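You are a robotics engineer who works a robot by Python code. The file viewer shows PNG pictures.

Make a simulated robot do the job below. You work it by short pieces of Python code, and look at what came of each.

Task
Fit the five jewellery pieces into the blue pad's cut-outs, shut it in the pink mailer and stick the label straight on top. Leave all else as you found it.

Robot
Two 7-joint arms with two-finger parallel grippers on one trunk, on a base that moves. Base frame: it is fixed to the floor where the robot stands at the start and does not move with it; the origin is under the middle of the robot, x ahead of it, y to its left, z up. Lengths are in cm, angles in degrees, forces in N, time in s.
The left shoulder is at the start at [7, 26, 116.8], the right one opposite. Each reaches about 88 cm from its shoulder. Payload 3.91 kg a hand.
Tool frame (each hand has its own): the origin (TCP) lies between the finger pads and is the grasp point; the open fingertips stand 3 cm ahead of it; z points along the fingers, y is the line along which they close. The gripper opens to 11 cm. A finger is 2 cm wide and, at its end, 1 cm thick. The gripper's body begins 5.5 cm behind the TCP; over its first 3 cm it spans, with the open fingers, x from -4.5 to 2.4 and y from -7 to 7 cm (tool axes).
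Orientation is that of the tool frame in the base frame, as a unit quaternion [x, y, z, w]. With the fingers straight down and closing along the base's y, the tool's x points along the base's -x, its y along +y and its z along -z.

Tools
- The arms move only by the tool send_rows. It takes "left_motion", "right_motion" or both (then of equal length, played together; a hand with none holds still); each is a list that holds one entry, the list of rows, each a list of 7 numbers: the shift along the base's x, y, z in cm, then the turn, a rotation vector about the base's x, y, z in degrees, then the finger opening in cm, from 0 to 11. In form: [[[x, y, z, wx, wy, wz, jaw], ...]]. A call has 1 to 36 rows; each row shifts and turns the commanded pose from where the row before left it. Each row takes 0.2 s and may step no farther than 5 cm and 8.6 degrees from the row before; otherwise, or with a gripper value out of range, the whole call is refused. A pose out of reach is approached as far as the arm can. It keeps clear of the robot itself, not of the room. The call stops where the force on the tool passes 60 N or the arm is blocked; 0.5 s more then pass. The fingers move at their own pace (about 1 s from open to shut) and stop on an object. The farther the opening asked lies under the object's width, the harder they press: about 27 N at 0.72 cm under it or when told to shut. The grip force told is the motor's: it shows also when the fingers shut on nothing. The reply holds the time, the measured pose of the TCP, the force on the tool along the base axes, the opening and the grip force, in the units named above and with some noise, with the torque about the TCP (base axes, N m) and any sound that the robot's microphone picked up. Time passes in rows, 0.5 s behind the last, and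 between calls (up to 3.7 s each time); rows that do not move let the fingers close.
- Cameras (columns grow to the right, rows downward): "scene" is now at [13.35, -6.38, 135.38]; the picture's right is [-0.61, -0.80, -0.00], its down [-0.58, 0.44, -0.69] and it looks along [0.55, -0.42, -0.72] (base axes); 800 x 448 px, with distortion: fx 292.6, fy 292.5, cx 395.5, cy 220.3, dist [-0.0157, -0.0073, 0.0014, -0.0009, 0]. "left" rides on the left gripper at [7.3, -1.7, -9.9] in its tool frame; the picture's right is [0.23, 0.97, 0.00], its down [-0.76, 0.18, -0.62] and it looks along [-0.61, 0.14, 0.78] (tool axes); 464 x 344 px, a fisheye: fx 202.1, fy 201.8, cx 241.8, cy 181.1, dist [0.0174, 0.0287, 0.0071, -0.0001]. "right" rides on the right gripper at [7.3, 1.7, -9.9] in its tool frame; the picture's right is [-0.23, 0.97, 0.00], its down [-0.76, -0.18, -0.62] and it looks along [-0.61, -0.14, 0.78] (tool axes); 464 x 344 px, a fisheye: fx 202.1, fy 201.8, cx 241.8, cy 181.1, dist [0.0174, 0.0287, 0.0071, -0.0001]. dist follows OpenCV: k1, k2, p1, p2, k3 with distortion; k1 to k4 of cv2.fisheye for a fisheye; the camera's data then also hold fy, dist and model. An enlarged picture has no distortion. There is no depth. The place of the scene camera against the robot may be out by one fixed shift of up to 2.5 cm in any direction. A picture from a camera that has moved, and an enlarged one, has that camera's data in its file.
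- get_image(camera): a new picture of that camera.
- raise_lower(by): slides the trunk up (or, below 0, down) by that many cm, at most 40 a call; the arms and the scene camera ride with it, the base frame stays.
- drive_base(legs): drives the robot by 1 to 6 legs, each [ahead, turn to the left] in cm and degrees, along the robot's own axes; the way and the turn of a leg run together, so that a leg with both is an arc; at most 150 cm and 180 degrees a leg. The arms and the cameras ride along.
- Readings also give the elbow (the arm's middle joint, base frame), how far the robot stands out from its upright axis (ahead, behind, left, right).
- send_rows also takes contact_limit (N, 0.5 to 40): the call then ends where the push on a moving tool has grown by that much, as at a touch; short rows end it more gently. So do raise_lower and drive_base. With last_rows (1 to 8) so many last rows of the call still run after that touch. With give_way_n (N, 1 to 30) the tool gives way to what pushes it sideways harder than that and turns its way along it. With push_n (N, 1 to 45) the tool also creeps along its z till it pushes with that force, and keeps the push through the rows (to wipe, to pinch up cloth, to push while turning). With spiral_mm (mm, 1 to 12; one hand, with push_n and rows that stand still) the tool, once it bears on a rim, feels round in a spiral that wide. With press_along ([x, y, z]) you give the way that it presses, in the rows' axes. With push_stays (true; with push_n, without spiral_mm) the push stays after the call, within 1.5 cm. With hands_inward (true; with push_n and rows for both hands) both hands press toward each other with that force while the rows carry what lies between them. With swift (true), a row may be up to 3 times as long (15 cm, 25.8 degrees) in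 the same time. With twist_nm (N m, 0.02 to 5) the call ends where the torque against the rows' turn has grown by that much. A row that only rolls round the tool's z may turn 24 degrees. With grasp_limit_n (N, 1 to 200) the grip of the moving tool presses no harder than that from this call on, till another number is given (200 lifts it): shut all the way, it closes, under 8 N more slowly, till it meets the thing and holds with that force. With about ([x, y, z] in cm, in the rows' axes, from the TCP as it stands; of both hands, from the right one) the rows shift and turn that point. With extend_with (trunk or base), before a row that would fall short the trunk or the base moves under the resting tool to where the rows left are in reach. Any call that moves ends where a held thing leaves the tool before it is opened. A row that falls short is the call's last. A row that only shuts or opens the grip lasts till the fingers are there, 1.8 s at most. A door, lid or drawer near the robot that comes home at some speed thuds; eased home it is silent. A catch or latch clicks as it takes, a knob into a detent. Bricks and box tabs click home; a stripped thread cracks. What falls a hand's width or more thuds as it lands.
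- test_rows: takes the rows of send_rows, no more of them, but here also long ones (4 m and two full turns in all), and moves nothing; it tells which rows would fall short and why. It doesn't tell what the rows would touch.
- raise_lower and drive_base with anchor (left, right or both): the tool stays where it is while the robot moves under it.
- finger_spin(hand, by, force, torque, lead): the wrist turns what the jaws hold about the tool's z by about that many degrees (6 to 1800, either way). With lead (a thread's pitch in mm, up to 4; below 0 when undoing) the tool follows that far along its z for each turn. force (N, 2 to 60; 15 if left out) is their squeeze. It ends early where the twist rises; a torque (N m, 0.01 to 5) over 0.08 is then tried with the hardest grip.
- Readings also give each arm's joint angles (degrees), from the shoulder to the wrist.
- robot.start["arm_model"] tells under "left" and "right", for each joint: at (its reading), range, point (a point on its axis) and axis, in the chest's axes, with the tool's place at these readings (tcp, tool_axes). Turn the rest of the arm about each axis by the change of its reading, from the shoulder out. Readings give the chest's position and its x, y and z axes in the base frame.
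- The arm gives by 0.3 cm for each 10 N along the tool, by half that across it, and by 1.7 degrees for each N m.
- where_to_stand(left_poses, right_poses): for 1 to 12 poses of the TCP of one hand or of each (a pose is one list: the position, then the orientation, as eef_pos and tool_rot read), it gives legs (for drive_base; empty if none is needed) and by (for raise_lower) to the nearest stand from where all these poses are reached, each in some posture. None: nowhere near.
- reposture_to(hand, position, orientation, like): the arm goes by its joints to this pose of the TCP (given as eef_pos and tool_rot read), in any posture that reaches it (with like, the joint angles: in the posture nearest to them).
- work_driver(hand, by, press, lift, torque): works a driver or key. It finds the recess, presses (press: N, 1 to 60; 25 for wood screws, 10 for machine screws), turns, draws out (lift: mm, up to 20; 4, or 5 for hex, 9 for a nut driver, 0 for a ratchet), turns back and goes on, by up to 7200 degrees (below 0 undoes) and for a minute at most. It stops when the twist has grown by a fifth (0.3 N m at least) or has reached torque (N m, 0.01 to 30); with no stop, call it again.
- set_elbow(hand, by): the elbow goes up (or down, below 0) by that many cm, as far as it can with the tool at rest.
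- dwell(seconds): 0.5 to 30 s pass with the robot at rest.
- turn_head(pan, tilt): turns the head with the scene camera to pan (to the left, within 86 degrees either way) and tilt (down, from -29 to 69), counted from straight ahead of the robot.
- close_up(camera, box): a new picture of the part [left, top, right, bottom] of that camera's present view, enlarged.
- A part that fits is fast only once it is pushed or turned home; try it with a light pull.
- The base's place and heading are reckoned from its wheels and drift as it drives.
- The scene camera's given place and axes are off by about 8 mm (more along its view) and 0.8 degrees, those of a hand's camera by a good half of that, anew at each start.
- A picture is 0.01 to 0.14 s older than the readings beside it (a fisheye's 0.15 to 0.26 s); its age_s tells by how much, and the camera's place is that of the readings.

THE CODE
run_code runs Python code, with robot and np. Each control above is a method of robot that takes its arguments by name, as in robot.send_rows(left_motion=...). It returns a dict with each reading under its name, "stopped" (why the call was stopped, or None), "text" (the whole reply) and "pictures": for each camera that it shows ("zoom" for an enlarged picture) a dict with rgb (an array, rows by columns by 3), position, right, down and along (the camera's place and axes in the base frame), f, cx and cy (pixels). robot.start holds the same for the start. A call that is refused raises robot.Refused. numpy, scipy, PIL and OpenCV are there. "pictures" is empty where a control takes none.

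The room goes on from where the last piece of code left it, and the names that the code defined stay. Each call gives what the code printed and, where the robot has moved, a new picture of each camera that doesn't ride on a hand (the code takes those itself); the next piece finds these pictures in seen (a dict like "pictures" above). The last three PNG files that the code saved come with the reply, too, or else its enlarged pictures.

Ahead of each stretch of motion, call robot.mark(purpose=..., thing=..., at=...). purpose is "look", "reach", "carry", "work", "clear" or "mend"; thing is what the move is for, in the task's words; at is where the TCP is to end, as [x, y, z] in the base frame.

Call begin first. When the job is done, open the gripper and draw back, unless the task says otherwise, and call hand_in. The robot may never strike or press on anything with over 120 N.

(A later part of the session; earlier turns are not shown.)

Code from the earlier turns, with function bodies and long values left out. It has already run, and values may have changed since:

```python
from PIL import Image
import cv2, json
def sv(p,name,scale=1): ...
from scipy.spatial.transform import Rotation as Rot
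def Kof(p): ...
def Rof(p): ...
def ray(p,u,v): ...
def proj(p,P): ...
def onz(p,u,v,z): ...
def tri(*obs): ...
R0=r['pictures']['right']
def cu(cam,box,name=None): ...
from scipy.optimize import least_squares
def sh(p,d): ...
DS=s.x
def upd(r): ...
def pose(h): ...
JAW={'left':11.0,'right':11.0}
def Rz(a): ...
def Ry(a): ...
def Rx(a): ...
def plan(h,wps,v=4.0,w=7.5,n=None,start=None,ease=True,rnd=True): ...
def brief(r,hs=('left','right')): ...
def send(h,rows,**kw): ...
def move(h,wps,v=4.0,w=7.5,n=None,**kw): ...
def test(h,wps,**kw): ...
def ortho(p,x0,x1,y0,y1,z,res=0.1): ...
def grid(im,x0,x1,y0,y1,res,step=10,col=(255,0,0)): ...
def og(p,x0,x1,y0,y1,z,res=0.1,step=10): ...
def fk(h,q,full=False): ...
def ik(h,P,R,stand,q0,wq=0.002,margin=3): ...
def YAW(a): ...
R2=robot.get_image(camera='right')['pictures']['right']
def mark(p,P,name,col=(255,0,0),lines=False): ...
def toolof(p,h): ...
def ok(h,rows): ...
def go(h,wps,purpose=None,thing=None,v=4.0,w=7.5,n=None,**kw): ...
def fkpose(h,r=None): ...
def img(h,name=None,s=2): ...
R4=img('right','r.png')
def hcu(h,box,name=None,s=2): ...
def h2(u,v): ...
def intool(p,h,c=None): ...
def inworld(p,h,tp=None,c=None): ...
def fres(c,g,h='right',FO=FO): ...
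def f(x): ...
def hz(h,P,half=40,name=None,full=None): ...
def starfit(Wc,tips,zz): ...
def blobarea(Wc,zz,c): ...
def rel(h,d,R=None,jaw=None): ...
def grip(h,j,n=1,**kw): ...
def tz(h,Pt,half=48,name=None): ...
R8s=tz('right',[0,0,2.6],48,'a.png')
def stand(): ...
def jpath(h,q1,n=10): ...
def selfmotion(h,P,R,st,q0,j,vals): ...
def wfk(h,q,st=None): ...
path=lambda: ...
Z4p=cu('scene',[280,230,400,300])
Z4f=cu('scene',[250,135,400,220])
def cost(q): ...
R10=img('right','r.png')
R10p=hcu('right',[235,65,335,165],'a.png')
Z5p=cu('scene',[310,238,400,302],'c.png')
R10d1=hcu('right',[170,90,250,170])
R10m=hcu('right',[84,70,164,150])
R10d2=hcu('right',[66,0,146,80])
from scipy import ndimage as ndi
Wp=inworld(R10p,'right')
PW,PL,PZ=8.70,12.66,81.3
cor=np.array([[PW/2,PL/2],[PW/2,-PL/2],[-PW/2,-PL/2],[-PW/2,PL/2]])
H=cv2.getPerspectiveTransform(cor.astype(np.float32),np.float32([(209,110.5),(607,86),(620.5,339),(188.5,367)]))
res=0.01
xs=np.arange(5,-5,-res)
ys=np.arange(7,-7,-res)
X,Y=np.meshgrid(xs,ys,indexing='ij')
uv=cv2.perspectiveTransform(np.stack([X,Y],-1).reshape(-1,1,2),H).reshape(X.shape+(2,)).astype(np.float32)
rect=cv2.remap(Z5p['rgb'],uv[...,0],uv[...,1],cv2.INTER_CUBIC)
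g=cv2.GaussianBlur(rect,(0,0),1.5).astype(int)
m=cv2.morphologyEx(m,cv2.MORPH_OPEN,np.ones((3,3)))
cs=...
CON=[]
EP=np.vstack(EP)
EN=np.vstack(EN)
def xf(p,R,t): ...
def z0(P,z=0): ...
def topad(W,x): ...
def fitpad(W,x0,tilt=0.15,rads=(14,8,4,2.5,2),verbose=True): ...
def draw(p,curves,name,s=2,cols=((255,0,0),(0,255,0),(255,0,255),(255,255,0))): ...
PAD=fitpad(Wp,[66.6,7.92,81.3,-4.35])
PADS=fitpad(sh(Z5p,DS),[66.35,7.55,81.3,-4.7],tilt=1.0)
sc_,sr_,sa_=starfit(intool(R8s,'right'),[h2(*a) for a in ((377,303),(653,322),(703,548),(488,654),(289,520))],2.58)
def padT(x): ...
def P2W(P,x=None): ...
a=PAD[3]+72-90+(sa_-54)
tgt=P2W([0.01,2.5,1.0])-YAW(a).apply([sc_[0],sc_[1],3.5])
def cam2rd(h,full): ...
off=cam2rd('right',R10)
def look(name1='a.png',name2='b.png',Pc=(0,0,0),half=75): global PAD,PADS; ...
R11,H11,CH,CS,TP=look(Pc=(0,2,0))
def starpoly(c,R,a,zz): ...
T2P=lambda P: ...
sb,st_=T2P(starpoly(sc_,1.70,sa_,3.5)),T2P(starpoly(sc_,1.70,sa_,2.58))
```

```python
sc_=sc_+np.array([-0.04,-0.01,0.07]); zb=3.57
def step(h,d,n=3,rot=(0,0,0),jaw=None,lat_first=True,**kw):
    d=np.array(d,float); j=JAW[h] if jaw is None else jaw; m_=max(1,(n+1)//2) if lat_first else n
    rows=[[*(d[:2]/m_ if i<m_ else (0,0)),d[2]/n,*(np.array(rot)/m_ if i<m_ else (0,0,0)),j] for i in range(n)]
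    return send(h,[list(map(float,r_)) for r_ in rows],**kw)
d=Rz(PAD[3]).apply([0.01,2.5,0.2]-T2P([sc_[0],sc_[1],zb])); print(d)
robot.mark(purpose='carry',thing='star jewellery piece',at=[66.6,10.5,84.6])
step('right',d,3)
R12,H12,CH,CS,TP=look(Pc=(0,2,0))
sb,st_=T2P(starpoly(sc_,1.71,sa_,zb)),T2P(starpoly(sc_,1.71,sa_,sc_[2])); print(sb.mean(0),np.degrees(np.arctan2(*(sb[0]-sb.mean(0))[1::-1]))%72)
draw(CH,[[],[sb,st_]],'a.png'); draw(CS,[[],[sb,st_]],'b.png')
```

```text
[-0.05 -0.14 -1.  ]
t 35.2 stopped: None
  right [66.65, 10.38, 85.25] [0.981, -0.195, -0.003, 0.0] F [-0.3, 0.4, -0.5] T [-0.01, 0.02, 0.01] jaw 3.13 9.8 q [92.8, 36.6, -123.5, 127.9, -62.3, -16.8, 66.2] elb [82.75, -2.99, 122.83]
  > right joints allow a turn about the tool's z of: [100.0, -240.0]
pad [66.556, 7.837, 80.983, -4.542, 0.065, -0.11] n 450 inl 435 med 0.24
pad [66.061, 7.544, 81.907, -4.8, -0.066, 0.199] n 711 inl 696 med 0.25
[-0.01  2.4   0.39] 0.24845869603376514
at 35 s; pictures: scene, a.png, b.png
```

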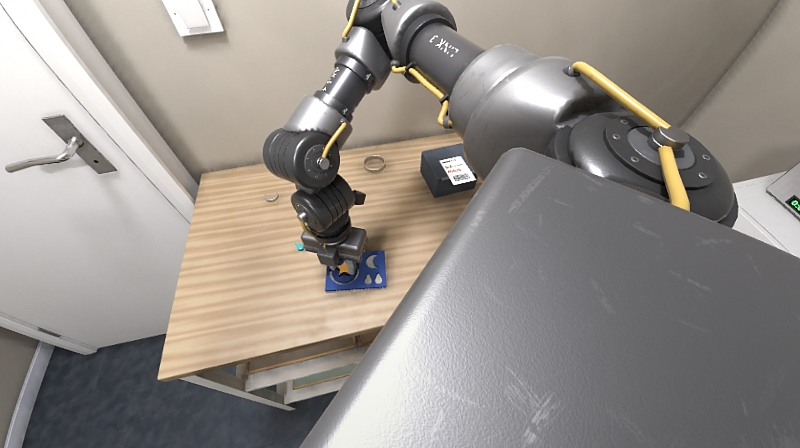

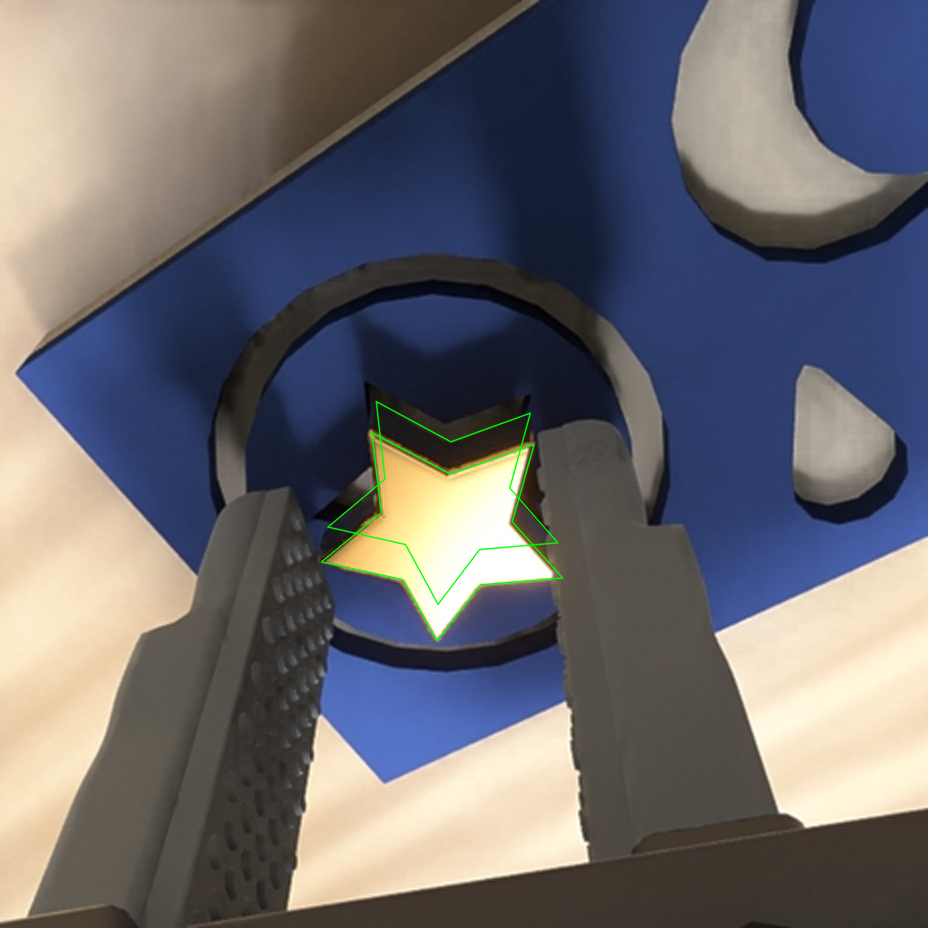

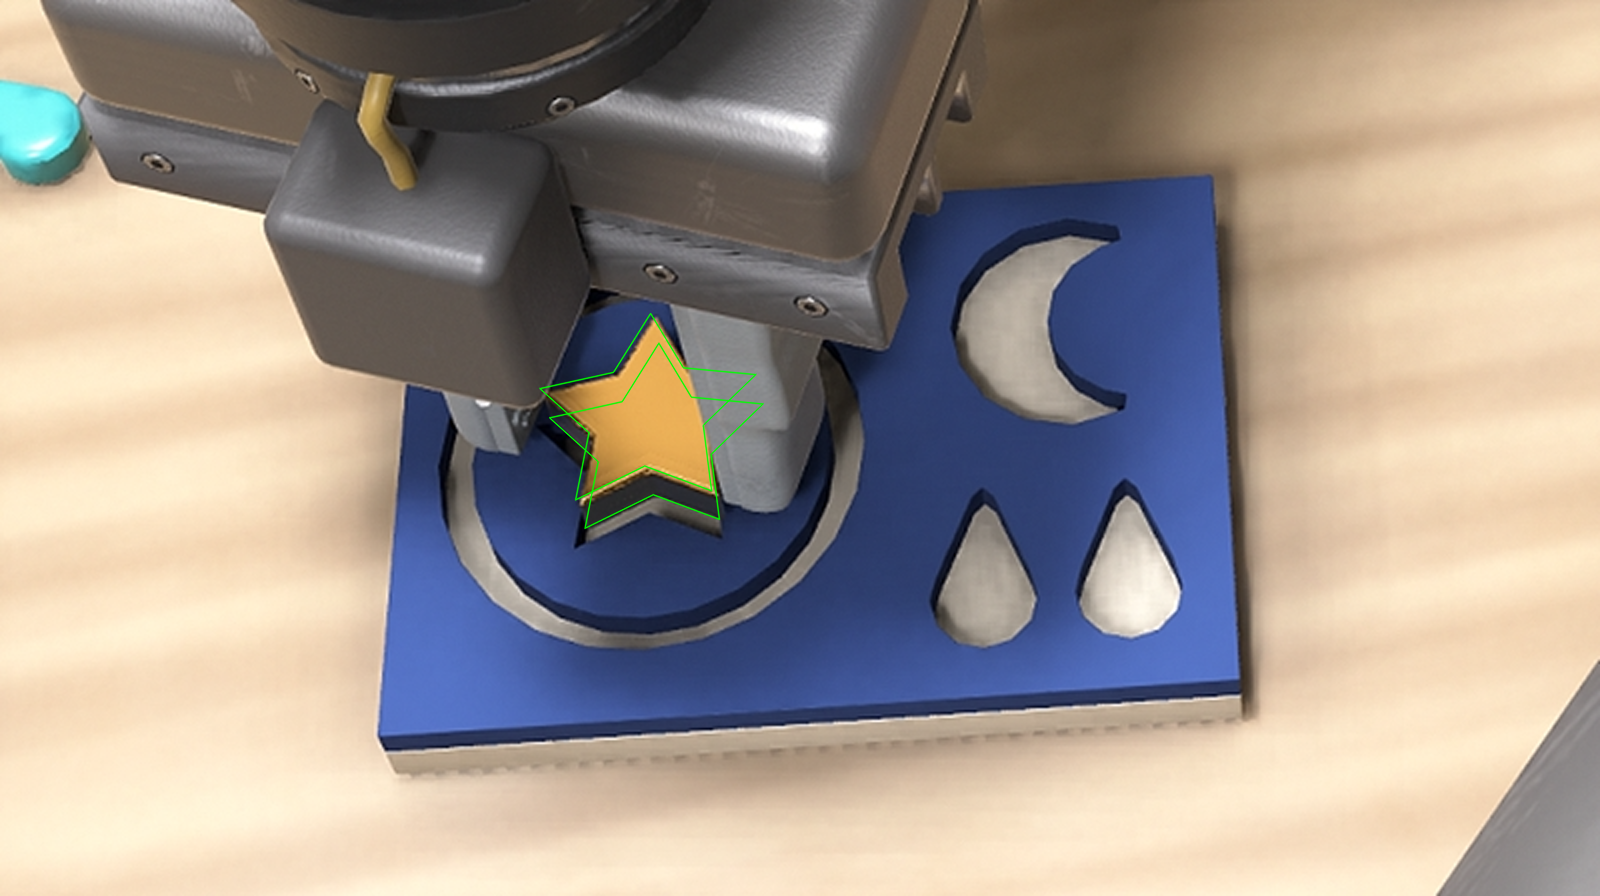

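```python
for i in range(3):
    R12,H12,CH,CS,TP=look(Pc=(0,2,0))
    sb,st_=T2P(starpoly(sc_,1.71,sa_,zb)),T2P(starpoly(sc_,1.71,sa_,sc_[2])); print(np.round(sb.mean(0),3).tolist(),toolof(R12,'right')[0],toolof(H12,'right')[0],H12['age_s'])
```

```text
pad [66.556, 7.837, 80.983, -4.538, 0.067, -0.126] n 476 inl 467 med 0.22
pad [66.061, 7.544, 81.908, -4.804, -0.077, 0.202] n 711 inl 689 med 0.24
[-0.005, 2.398, 0.389] [66.83 10.4  84.95] [66.83 10.4  84.95] 0.183
pad [66.556, 7.837, 80.983, -4.536, 0.074, -0.112] n 452 inl 442 med 0.23
pad [66.062, 7.544, 81.907, -4.793, -0.058, 0.202] n 709 inl 691 med 0.23
[-0.005, 2.398, 0.389] [66.83 10.4  84.95] [66.83 10.4  84.95] 0.183
pad [66.556, 7.837, 80.983, -4.542, 0.076, -0.107] n 449 inl 440 med 0.22
pad [66.062, 7.544, 81.906, -4.796, -0.063, 0.194] n 712 inl 690 med 0.24
[-0.006, 2.398, 0.389] [66.83 10.4  84.95] [66.83 10.4  84.95] 0.183
at 35 s; pictures: 117_zoom.png, 119_zoom.png, 120_zoom.png
```

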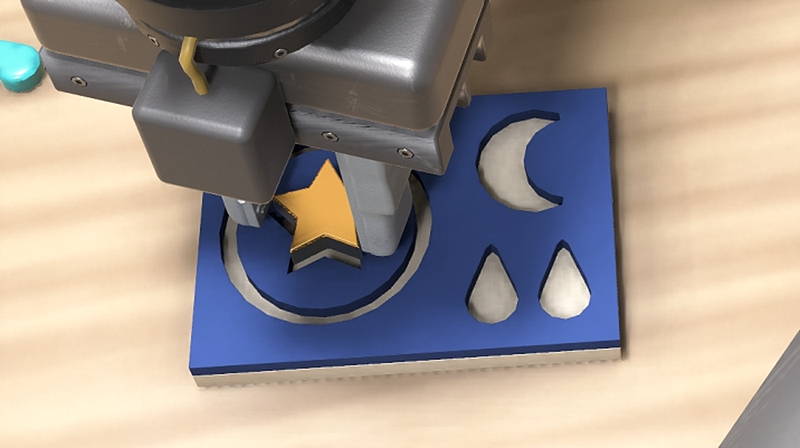

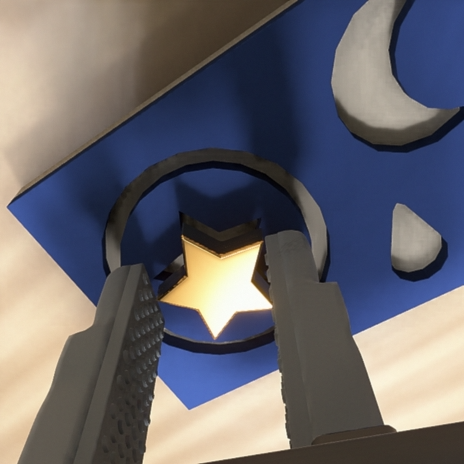

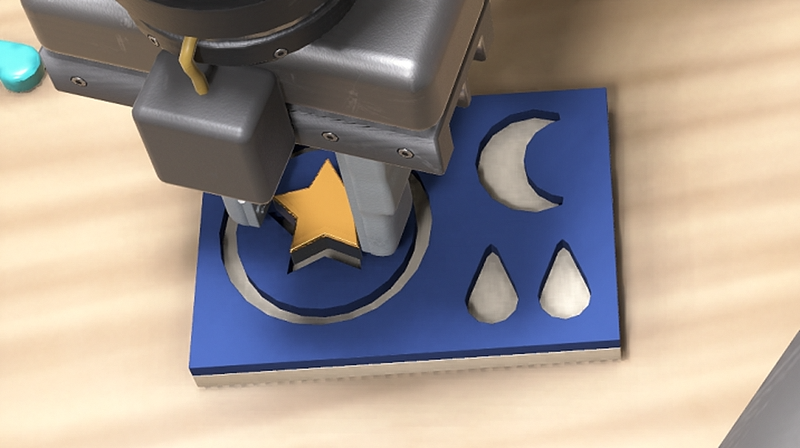

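```python
def step(h,d,n=3,rot=(0,0,0),jaw=None,lat_first=True,still=2,**kw):
    d=np.array(d,float); j=JAW[h] if jaw is None else jaw; m_=max(1,(n+1)//2) if lat_first else n
    rows=[[*(d[:2]/m_ if i<m_ else (0,0)),d[2]/n,*(np.array(rot)/m_ if i<m_ else (0,0,0)),j] for i in range(n)]+[[0]*6+[j]]*still
    return send(h,[list(map(float,r_)) for r_ in rows],**kw)
step('right',[0.03,0.10,-0.15],1)
R12,H12,CH,CS,TP=look(Pc=(0,2,0))
sb,st_=T2P(starpoly(sc_,1.71,sa_,zb)),T2P(starpoly(sc_,1.71,sa_,sc_[2])); print(np.round(sb.mean(0),3).tolist(),toolof(R12,'right')[0])
draw(CS,[[],[sb,st_]],'b.png')
```

```text
t 35.9 stopped: None
  right [66.65, 10.61, 84.96] [0.981, -0.195, -0.003, 0.0] F [0.5, 0.3, 0.2] T [0.0, 0.04, -0.03] jaw 3.13 10.0 q [92.6, 36.5, -123.4, 127.5, -62.2, -16.8, 66.0] elb [82.64, -2.76, 122.55]
  > left_mean force: [-0.4, 0.2, -0.21]
  > right_mean force: [0.1, 0.23, -0.54]
  > right joints allow a turn about the tool's z of: [100.0, -240.0]
pad [66.582, 7.992, 81.32, -4.531, 0.082, -0.074] n 447 inl 439 med 0.22
pad [66.065, 7.531, 81.906, -4.804, -0.056, 0.241] n 699 inl 676 med 0.24
[0.014, 2.467, 0.042] [66.88 10.62 84.94]
at 36 s; pictures: scene, b.png
```

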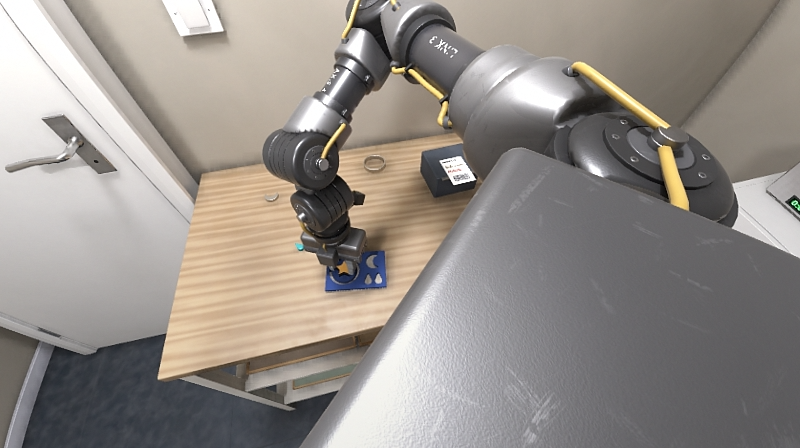

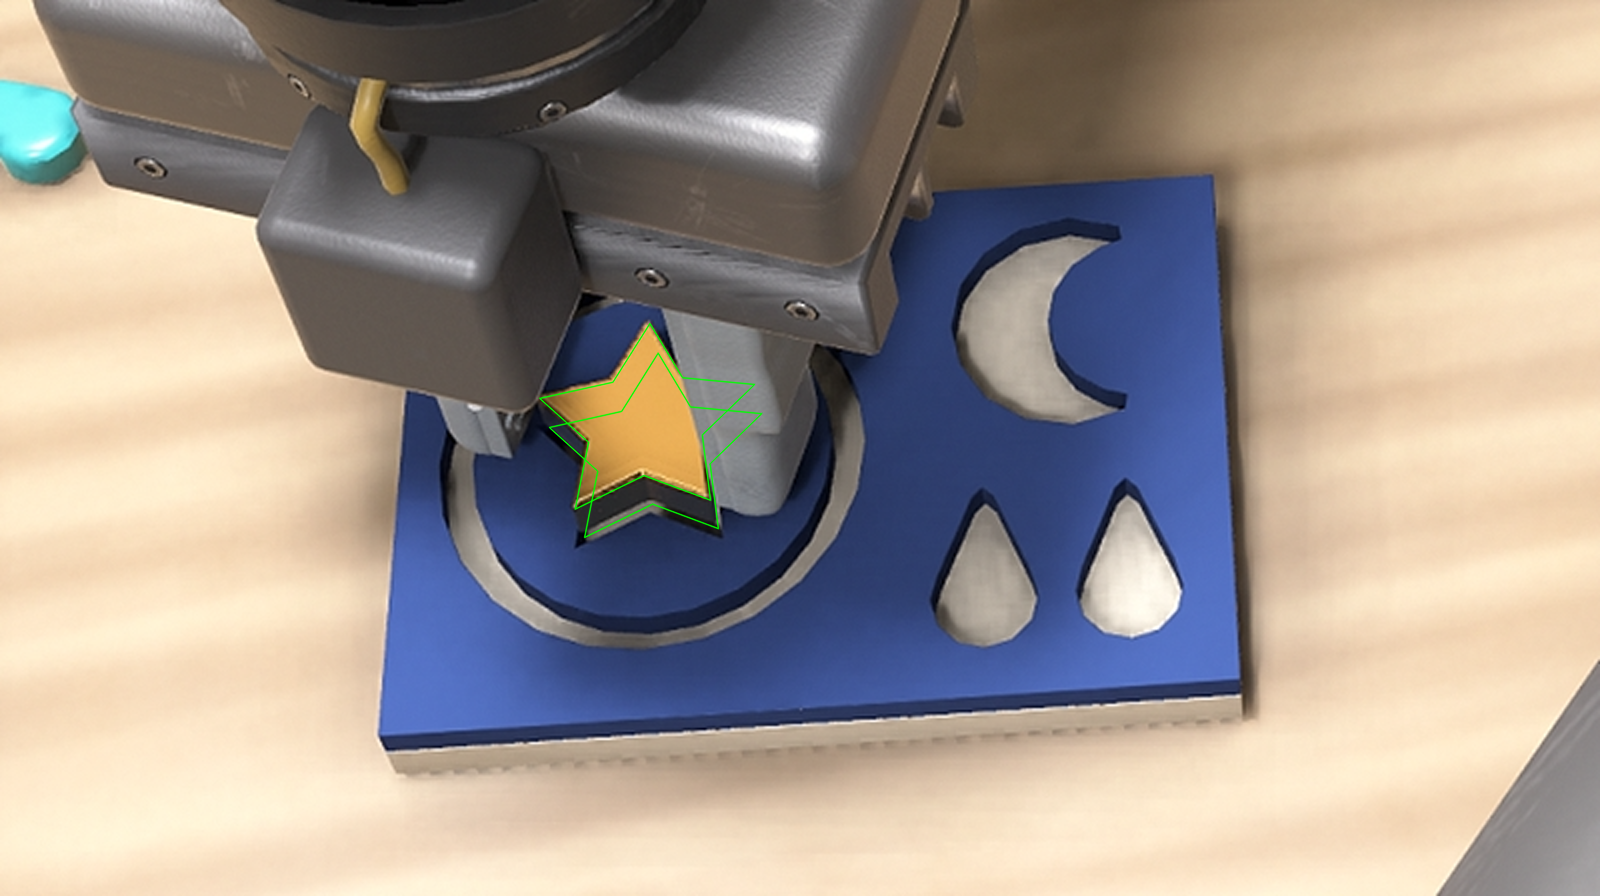

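```python
step('right',[0,0.01,-0.66],6,still=0,contact_limit=3)
R12,H12,CH,CS,TP=look(Pc=(0,2,0))
sb,st_=T2P(starpoly(sc_,1.71,sa_,zb)),T2P(starpoly(sc_,1.71,sa_,sc_[2])); print(np.round(sb.mean(0),3).tolist(),toolof(R12,'right')[0])
draw(CS,[[],[st_]],'b.png')
```

```text
t 37.9 stopped: stopped in row 6 (right hand): the force on the tool changed by as much as was asked; the commanded pose now lies on the row's line, as far along as the tool got
  right [66.43, 10.56, 84.39] [0.981, -0.196, -0.003, 0.0] F [-0.2, 0.4, -0.2] T [0.0, -0.04, -0.03] jaw 3.13 10.2 q [91.6, 36.2, -123.5, 126.8, -61.9, -17.5, 65.5] elb [82.65, -2.53, 122.05]
  > right joints allow a turn about the tool's z of: [100.0, -240.0]
  > stopped in row 6 (right hand): the force on the tool changed by as much as was asked; the commanded pose now lies on the row's line, as far along as the tool got
pad [66.55, 7.847, 81.316, -4.41, 0.056, -0.068] n 391 inl 370 med 0.25
pad [66.037, 7.531, 81.9, -4.713, -0.065, 0.156] n 651 inl 628 med 0.24
[-0.06, 2.518, -0.564] [66.78 10.54 84.33]
at 38 s; pictures: scene, b.png
```

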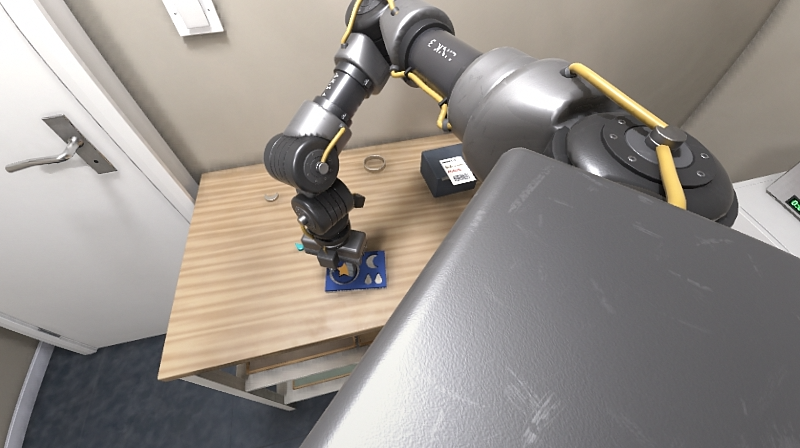

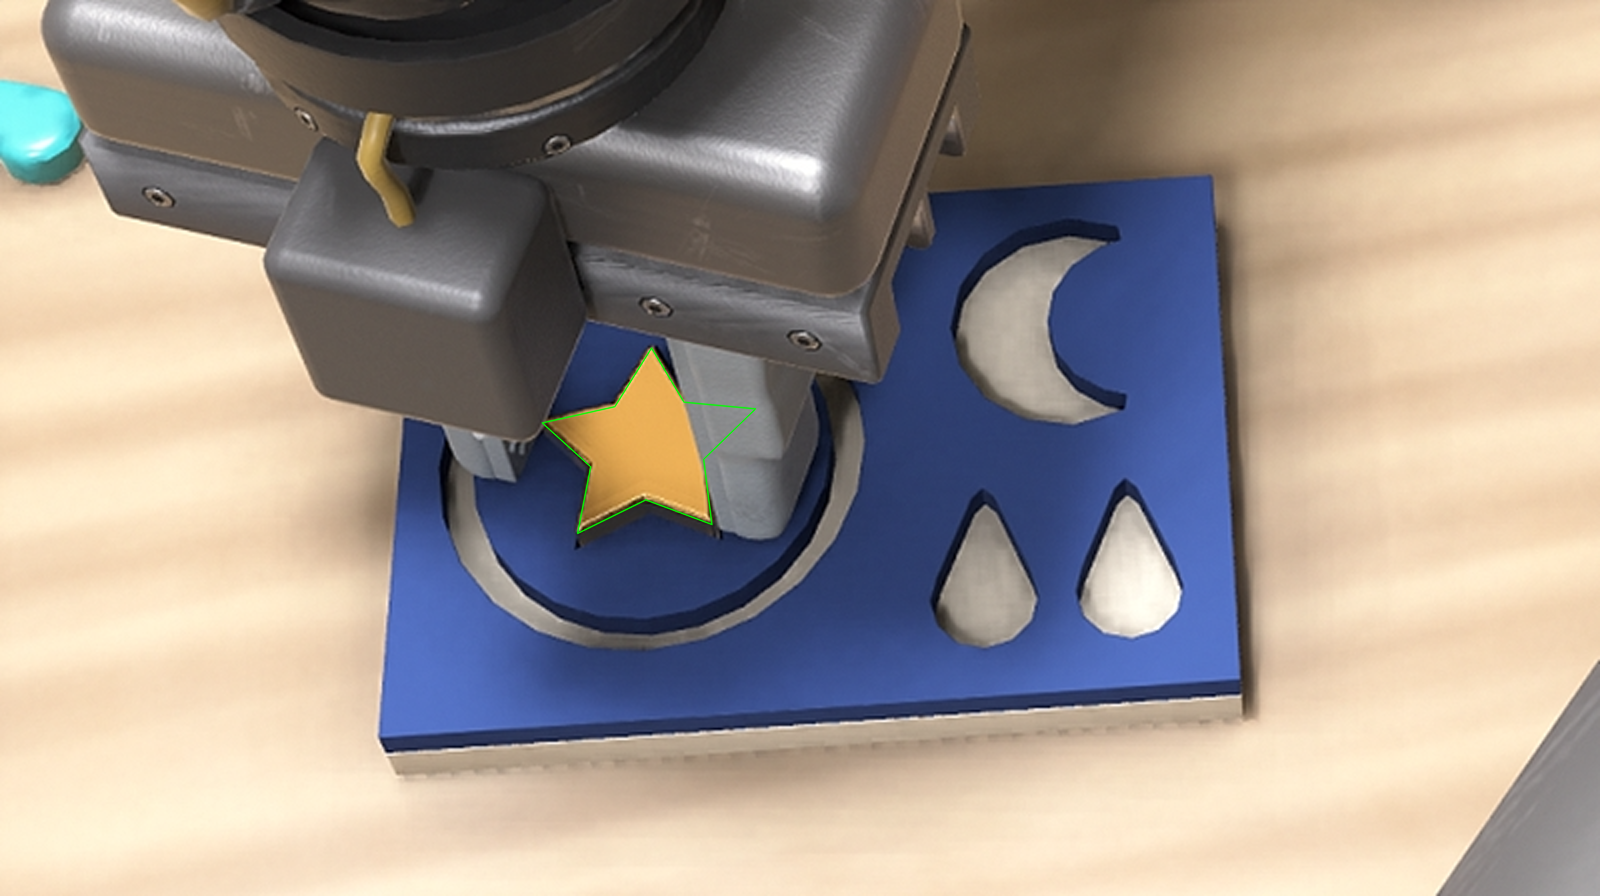

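```python
PADW=np.array([66.55,7.92,81.3,-4.45,0,0])
def scal(p):
    t,R=padT(PADW); return xf(topad(sh(p,DS),PADS),R,t)
Z6f=cu('scene',[250,140,400,220]); Z6d=cu('scene',[265,220,335,270])
tiles=[]
for nm,c,hp,sp in (('d1',(75,19),R10d1,Z4p),('moon',(92,26.5),R10m,Z4f),('d2',(100.5,14),R10d2,Z4f)):
    a_=[og(W_,c[0]-3,c[0]+3,c[1]-3,c[1]+3,80.8,0.02,1) for W_ in (inworld(hp,'right'),scal(sp))]; tiles.append(np.vstack(a_))
tiles.append(np.vstack([og(scal(Z4f),94,106,-8,4,81.2,0.04,2),og(inworld(R10,'right'),90,120,-5,25,79.9,0.1,5)]))
Image.fromarray(np.hstack(tiles)).save('a.png')
```

```text
at 38 s; pictures: a.png
```

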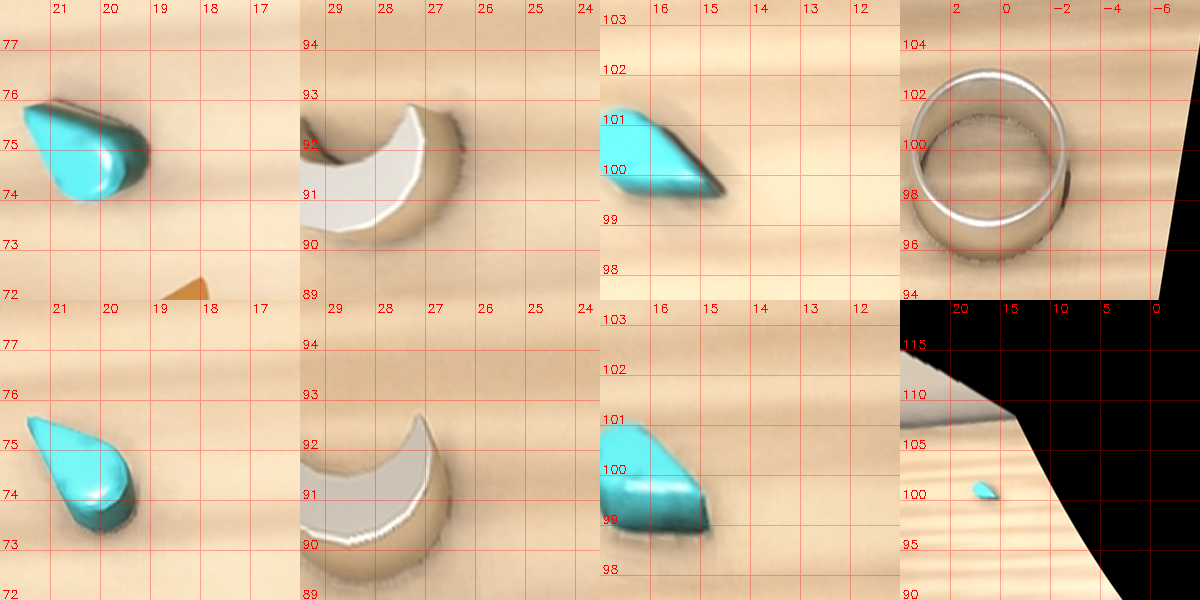

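```python
print('wall',onz(R0,335/2,378/2,0),onz(R0,440/2,352/2,0),onz(R2,300/2,320/2,0),onz(R2,440/2,286/2,0),onz(inworld(R4,'right'),390/2,122/2,0),onz(inworld(R4,'right'),326/2,2/2,0))
def go(h,wps,purpose=None,thing=None,v=4.0,w=7.5,n=None,still=1,**kw):
    rows=plan(h,wps,v,w,n); rows+=[[0.]*6+[rows[-1][6]]]*still
    if not ok(h,rows): raise RuntimeError('not moved')
    if purpose:
        end=pose(h)[0]+np.sum(np.array(rows)[:,:3],0); robot.mark(purpose=purpose,thing=thing,at=[round(float(x),1) for x in end])
    return send(h,rows,**kw)
robot.mark(purpose='clear',thing='star jewellery piece',at=[66.5,10.5,84.4])
grip('right',3.9)
go('right',[rel('right',[0,0,2.2]),([71,13.5,89],YAW(-18),4.2),([89,26.7,88.5],YAW(0),4.8),([91.8,28.7,86],YAW(2),4.8)],'reach','moon jewellery piece')
R13=img('right'); R13m=hz('right',[91.6,28.7,80.8],42,'a.png',R13)
Z7p=cu('scene',[310,238,400,302],'b.png')
```

```text
wall [ 116.07 -123.21    0.  ] [113.65 -79.87   0.  ] [ 113.99 -127.88    0.  ] [114.   -73.42   0.  ] [114.12 -51.68   0.  ] [116.72 -85.77   0.  ]
t 38.9 stopped: None
  right [66.44, 10.57, 84.39] [0.981, -0.196, -0.003, 0.0] F [-0.9, 0.5, 0.6] T [0.02, 0.0, -0.01] jaw 3.94 0.1 q [91.6, 36.2, -123.5, 126.8, -61.9, -17.5, 65.5] elb [82.65, -2.53, 122.05]
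  > left_mean force: [0.01, -0.05, -0.13]
  > right_mean force: [-0.05, 0.0, 0.52]
  > right joints allow a turn about the tool's z of: [100.0, -240.0]
t 41.6 stopped: None
  right [92.2, 28.74, 85.88] [1.0, 0.018, 0.0, -0.001] F [-0.2, 0.2, 0.0] T [-0.04, 0.02, -0.03] jaw 4.61 0.1 q [87.9, 11.7, -133.6, 33.9, -59.7, 33.9, -12.2] elb [75.37, 11.1, 119.31]
  > right joints allow a turn about the tool's z of: [200.0, -170.0]
at 42 s; pictures: scene, a.png, b.png
```

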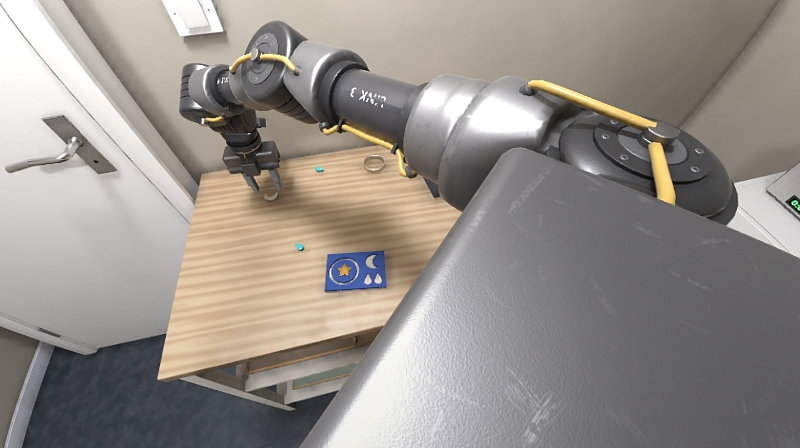

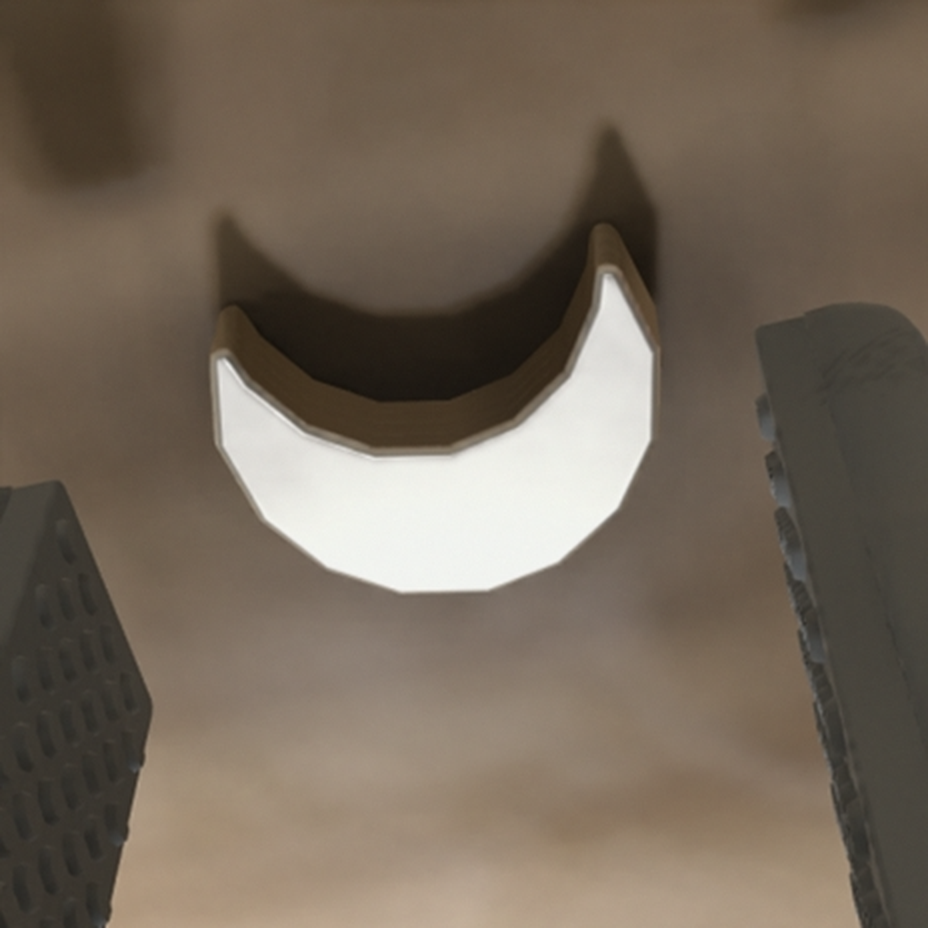

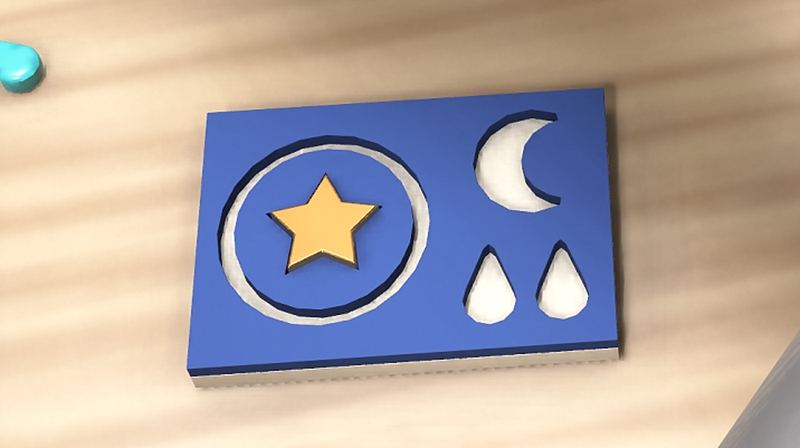

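```python
def sdist(con,P):
    c=(con*100).astype(np.float32); return np.array([cv2.pointPolygonTest(c,(float(p[0]*100),float(p[1]*100)),True) for p in P])/100
def r2(a): a=np.radians(a); return np.array([[np.cos(a),-np.sin(a)],[np.sin(a),np.cos(a)]])
def register(P,con,a0):
    """find rotation (about centroid) + shift that centres points P (n,2) in the cut-out"""
    c=P.mean(0); f=lambda x: sdist(con,(P-c)@r2(x[2]).T+x[:2])-x[3]
    s=least_squares(f,[*con.mean(0),a0,0.1],diff_step=None,x_scale=[1,1,30,1],jac=lambda x:np.stack([(f(x+e)-f(x-e))/(2*e.sum()) for e in np.diag([.01,.01,.3,.01])],1))
    return c,s.x,f(s.x)+s.x[3]
mv=[h2(*a) for a in [(219,350),(216,442),(263,521),(326,569),(400,593),(491,591),(561,565),(621,508),(656,440),(658,350),(610,266),(595,305),(568,371),(523,417),(452,449),(375,451),(308,429),(250,386)]]
Wm=inworld(R13m,'right'); tcp=toolof(R13m,'right')[0]; print(tcp,fkpose('right')[0])
for zz in (80.7,80.85):
    M=np.array([onz(Wm,u,v,zz) for u,v in mv]); c,x,cl=register(M[:,:2],CON[3],-96); print(c,x,cl)
    Mp=(M[:,:2]-c)@r2(x[2]).T+x[:2]; print(Mp.min(0),Mp.max(0))
    gc=(np.array([1.895,-3.8])-x[:2])@r2(x[2])+c; print('grasp',gc,'yaw',-90-x[2])
for hh in (.8,.9,1.0): print(hh,(proj(Wm,M[[0,10,14,15]]-[0,0,hh])*2+.5).round(0).tolist())
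print(Mp)
```

```text
[92.41 28.73 85.83] [92.24 28.65 85.98]
[91.93 28.78] [  1.89  -3.53 -91.85   0.08] [0.05 0.06 0.08 0.09 0.09 0.08 0.07 0.09 0.08 0.07 0.05 0.1  0.1  0.1  0.1  0.09 0.09 0.11]
[ 0.14 -4.72] [ 3.66 -2.17]
grasp [92.2  28.79] yaw 1.8493869952547897
[92.01 28.76] [  1.89  -3.52 -91.85   0.09] [0.07 0.08 0.1  0.1  0.1  0.09 0.07 0.1  0.09 0.09 0.07 0.09 0.1  0.1  0.1  0.09 0.09 0.11]
[ 0.16 -4.7 ] [ 3.64 -2.18]
grasp [92.29 28.78] yaw 1.8526420581181071
0.8 [[230.0, 305.0], [606.0, 223.0], [454.0, 402.0], [380.0, 404.0]]
0.9 [[231.0, 300.0], [605.0, 218.0], [454.0, 396.0], [380.0, 398.0]]
1.0 [[232.0, 295.0], [605.0, 213.0], [454.0, 391.0], [381.0, 393.0]]
[[ 3.38 -4.7 ]
 [ 3.64 -3.97]
 [ 3.48 -3.22]
 [ 3.12 -2.68]
 [ 2.59 -2.33]
 [ 1.86 -2.18]
 [ 1.25 -2.29]
 [ 0.68 -2.7 ]
 [ 0.3  -3.22]
 [ 0.16 -3.96]
 [ 0.38 -4.69]
 [ 0.55 -4.42]
 [ 0.85 -3.94]
 [ 1.27 -3.64]
 [ 1.87 -3.5 ]
 [ 2.45 -3.62]
 [ 2.91 -3.92]
 [ 3.24 -4.36]]
at 42 s; pictures: none, as the robot has not moved
```

```python
robot.mark(purpose='reach',thing='moon jewellery piece',at=[92.1,28.8,83.4])
step('right',[-0.13,0.05,-2.5],3,jaw=4.3,still=1)
R14m=tz('right',[-0.3,0,2.6],52,'a.png')
M=np.array([onz(Wm,u,v,80.75) for u,v in mv]); draw(inworld(R14m,'right'),[[M]],'a.png'); print(toolof(R14m,'right')[0])
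grip('right',0,grasp_limit_n=12)
R15m=tz('right',[-0.3,0,2.6],52,'b.png')
Z8=cu('scene',[240,170,305,215],'c.png')
```

```text
t 42.5 stopped: None
  right [91.91, 28.67, 83.39] [1.0, 0.018, 0.0, -0.001] F [-0.1, 0.1, 0.2] T [-0.01, 0.0, 0.01] jaw 4.32 0.1 q [84.7, 10.1, -135.4, 30.2, -57.2, 35.3, -11.8] elb [74.8, 11.92, 117.36]
  > right joints allow a turn about the tool's z of: [190.0, -170.0]
[92.14 28.76 83.24]
t 43.6 stopped: None
  right [91.94, 28.67, 83.36] [1.0, 0.019, 0.0, -0.001] F [-1.4, 0.7, 0.6] T [0.01, -0.01, -0.02] jaw 3.51 10.3 q [84.6, 10.0, -135.6, 29.9, -57.1, 35.5, -11.9] elb [74.36, 11.83, 117.1]
  > left_mean force: [-0.27, 0.22, 0.13]
  > right_mean force: [-0.19, -0.03, 0.23]
  > right joints allow a turn about the tool's z of: [190.0, -170.0]
at 44 s; pictures: scene, a.png, b.png, c.png
```

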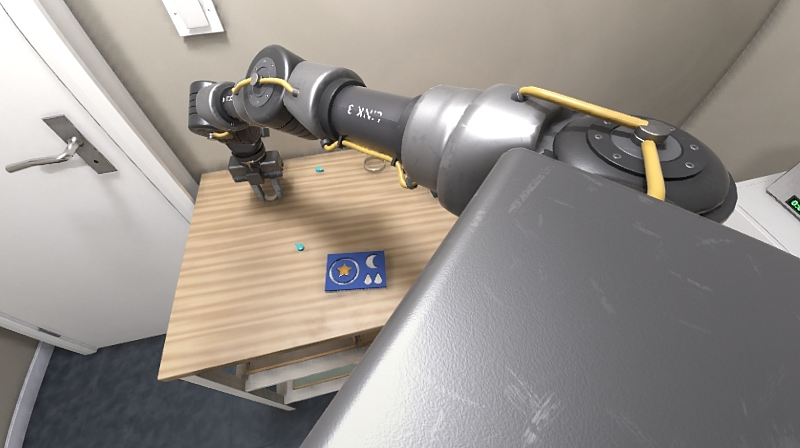

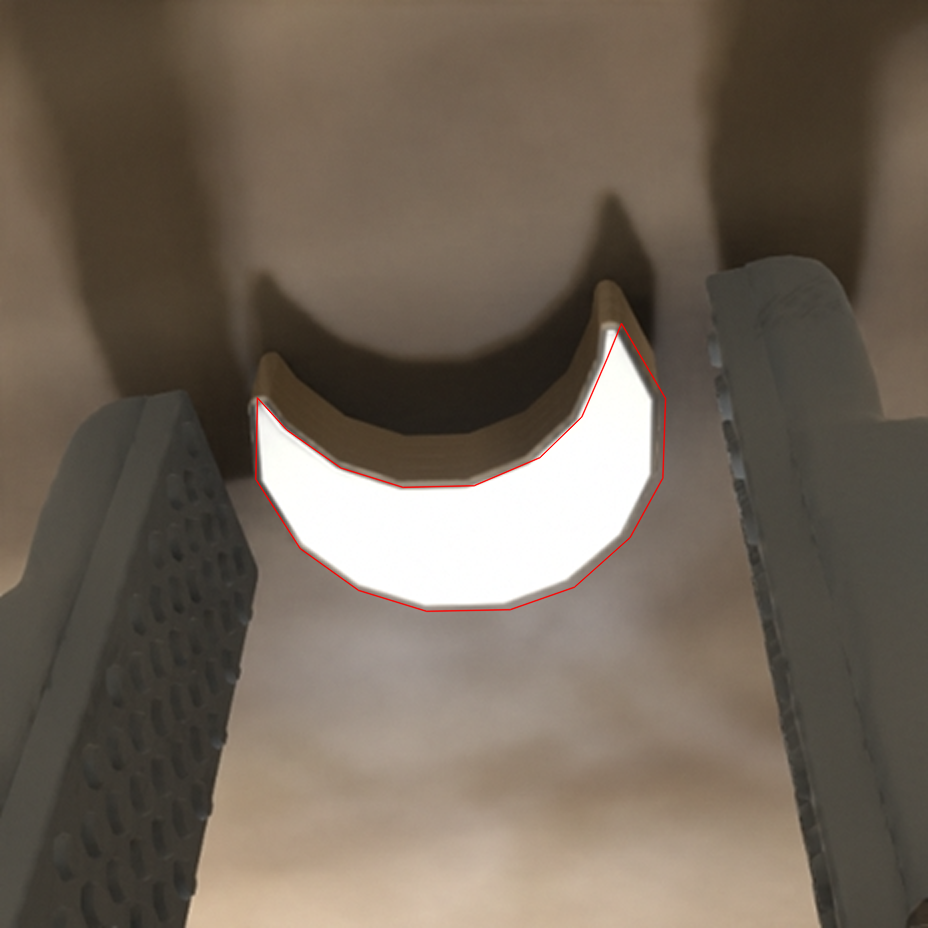

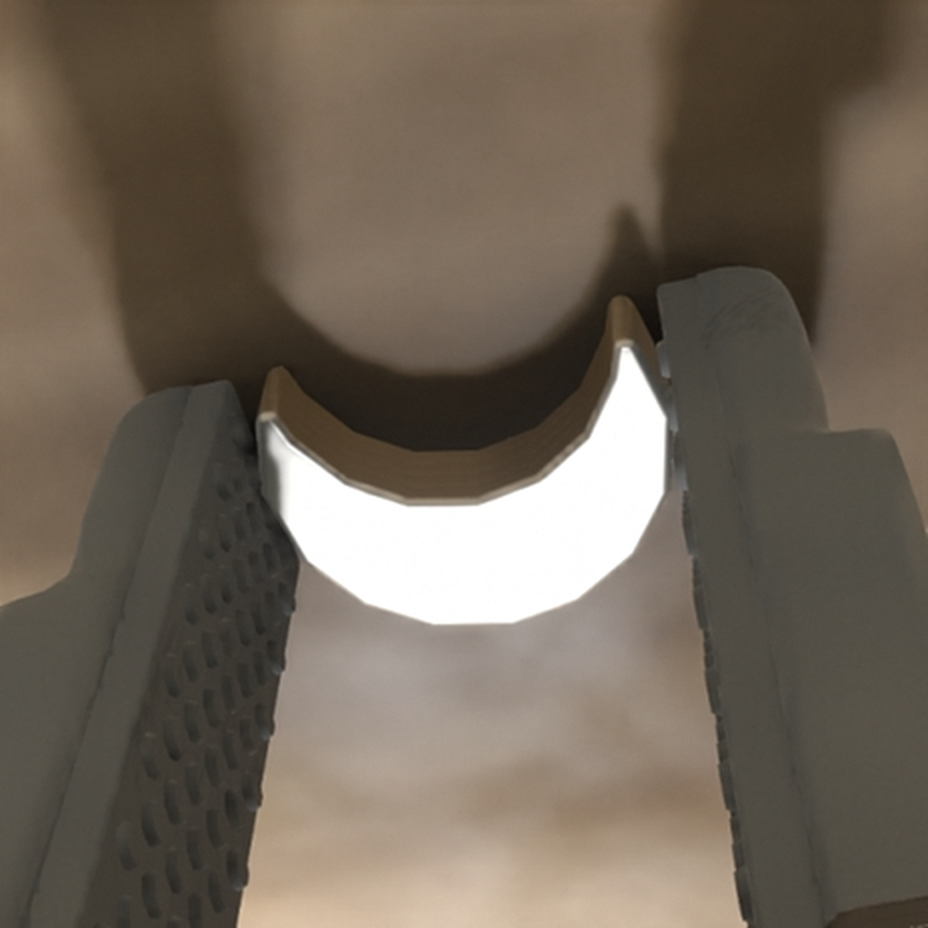

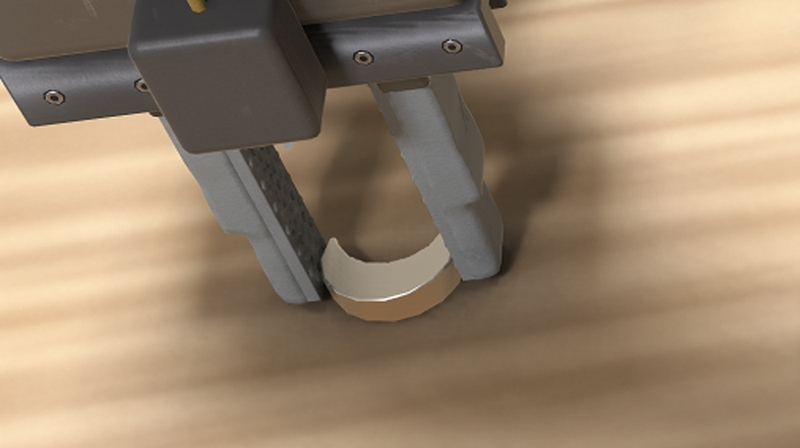

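```python
mv2=[h2(*a) for a in [(266,414),(261,492),(306,560),(366,604),(431,625),(514,623),(579,600),(634,553),(668,494),(671,418),(626,341),(613,373),(587,433),(546,474),(481,501),(409,502),(346,483),(294,443)]]
ZT,TH=2.55,0.8
PIECE=np.array([onz(intool(R15m,'right'),u,v,ZT) for u,v in mv2]); print(PIECE.min(0),PIECE.max(0))
def goal(PIECE,con,a0):
    V=YAW(0).apply(PIECE); c,x,cl=register(V[:,:2],con,a0); print('clear',cl)
    return x[:2]-r2(x[2])@c, x[2]
GT,GA=goal(PIECE,CON[3],-90); print(GT,GA)
PAD=PADW.copy()
tgt=P2W([*GT,ZT+TH+0.7])+[-0.15,0,0.08]; a=GA+PAD[3]; print(tgt,a)
go('right',[rel('right',[-0.5,-0.5,3]),([88,25,88.5],YAW(-8),0),(tgt+[2,2,3],YAW(a+5),0),(tgt,YAW(a),0)],'carry','moon jewellery piece',still=2)
def check(Pc,show=True):
    global CH,CS,TP
    _,_,CH,CS,TP=look(Pc=Pc)
    top=T2P(PIECE); bot=T2P(PIECE+[0,0,TH]); xa=TP[1].apply([1,0,0]); da=GA-np.degrees(np.arctan2(xa[1],xa[0]))
    tip=T2P([0,0,ZT+TH]); d=np.r_[GT-tip[:2],0]
    print('need (pad)',np.round(d[:2],3).tolist(),'turn',round(da,2),'height',round(tip[2],2),'tilt',np.degrees(TP[1].apply([0,0,1])[:2]))
    if show: draw(CH,[[],[top,bot]],'a.png'); draw(CS,[[],[top,bot]],'b.png')
    return Rz(PAD[3]).apply(d),da,tip[2]
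d,da,hh=check((1,-2,0))
```

```text
[-1.72 -1.79  2.55] [0.83 1.75 2.55]
clear [0.05 0.05 0.09 0.09 0.08 0.09 0.08 0.09 0.07 0.07 0.05 0.1  0.1  0.1  0.1  0.09 0.1  0.1 ]
[ 1.88 -3.9 ] -89.4069783793822
[67.98  3.89 85.43] -93.8569783793822
t 47.4 stopped: None
  right [67.87, 4.07, 85.51] [-0.683, 0.73, 0.0, -0.001] F [0.4, -0.5, -0.9] T [0.03, -0.01, -0.01] jaw 3.51 10.5 q [86.2, 49.4, -115.0, 134.6, -71.1, -20.9, 133.4] elb [83.94, -10.96, 119.87]
  > left_mean force: [0.06, 0.07, 0.04]
  > right_mean force: [-0.34, -0.1, 0.0]
  > right joints allow a turn about the tool's z of: [30.0, -300.0]
pad [66.425, 7.874, 81.326, -4.418, 0.148, -0.161] n 521 inl 493 med 0.23
pad [66.073, 7.573, 81.878, -4.675, 0.041, 0.331] n 863 inl 834 med 0.24
need (pad) [0.065, -0.311] turn -0.07 height 0.73 tilt [-0.21 -0.2 ]
at 47 s; pictures: scene, a.png, b.png
```

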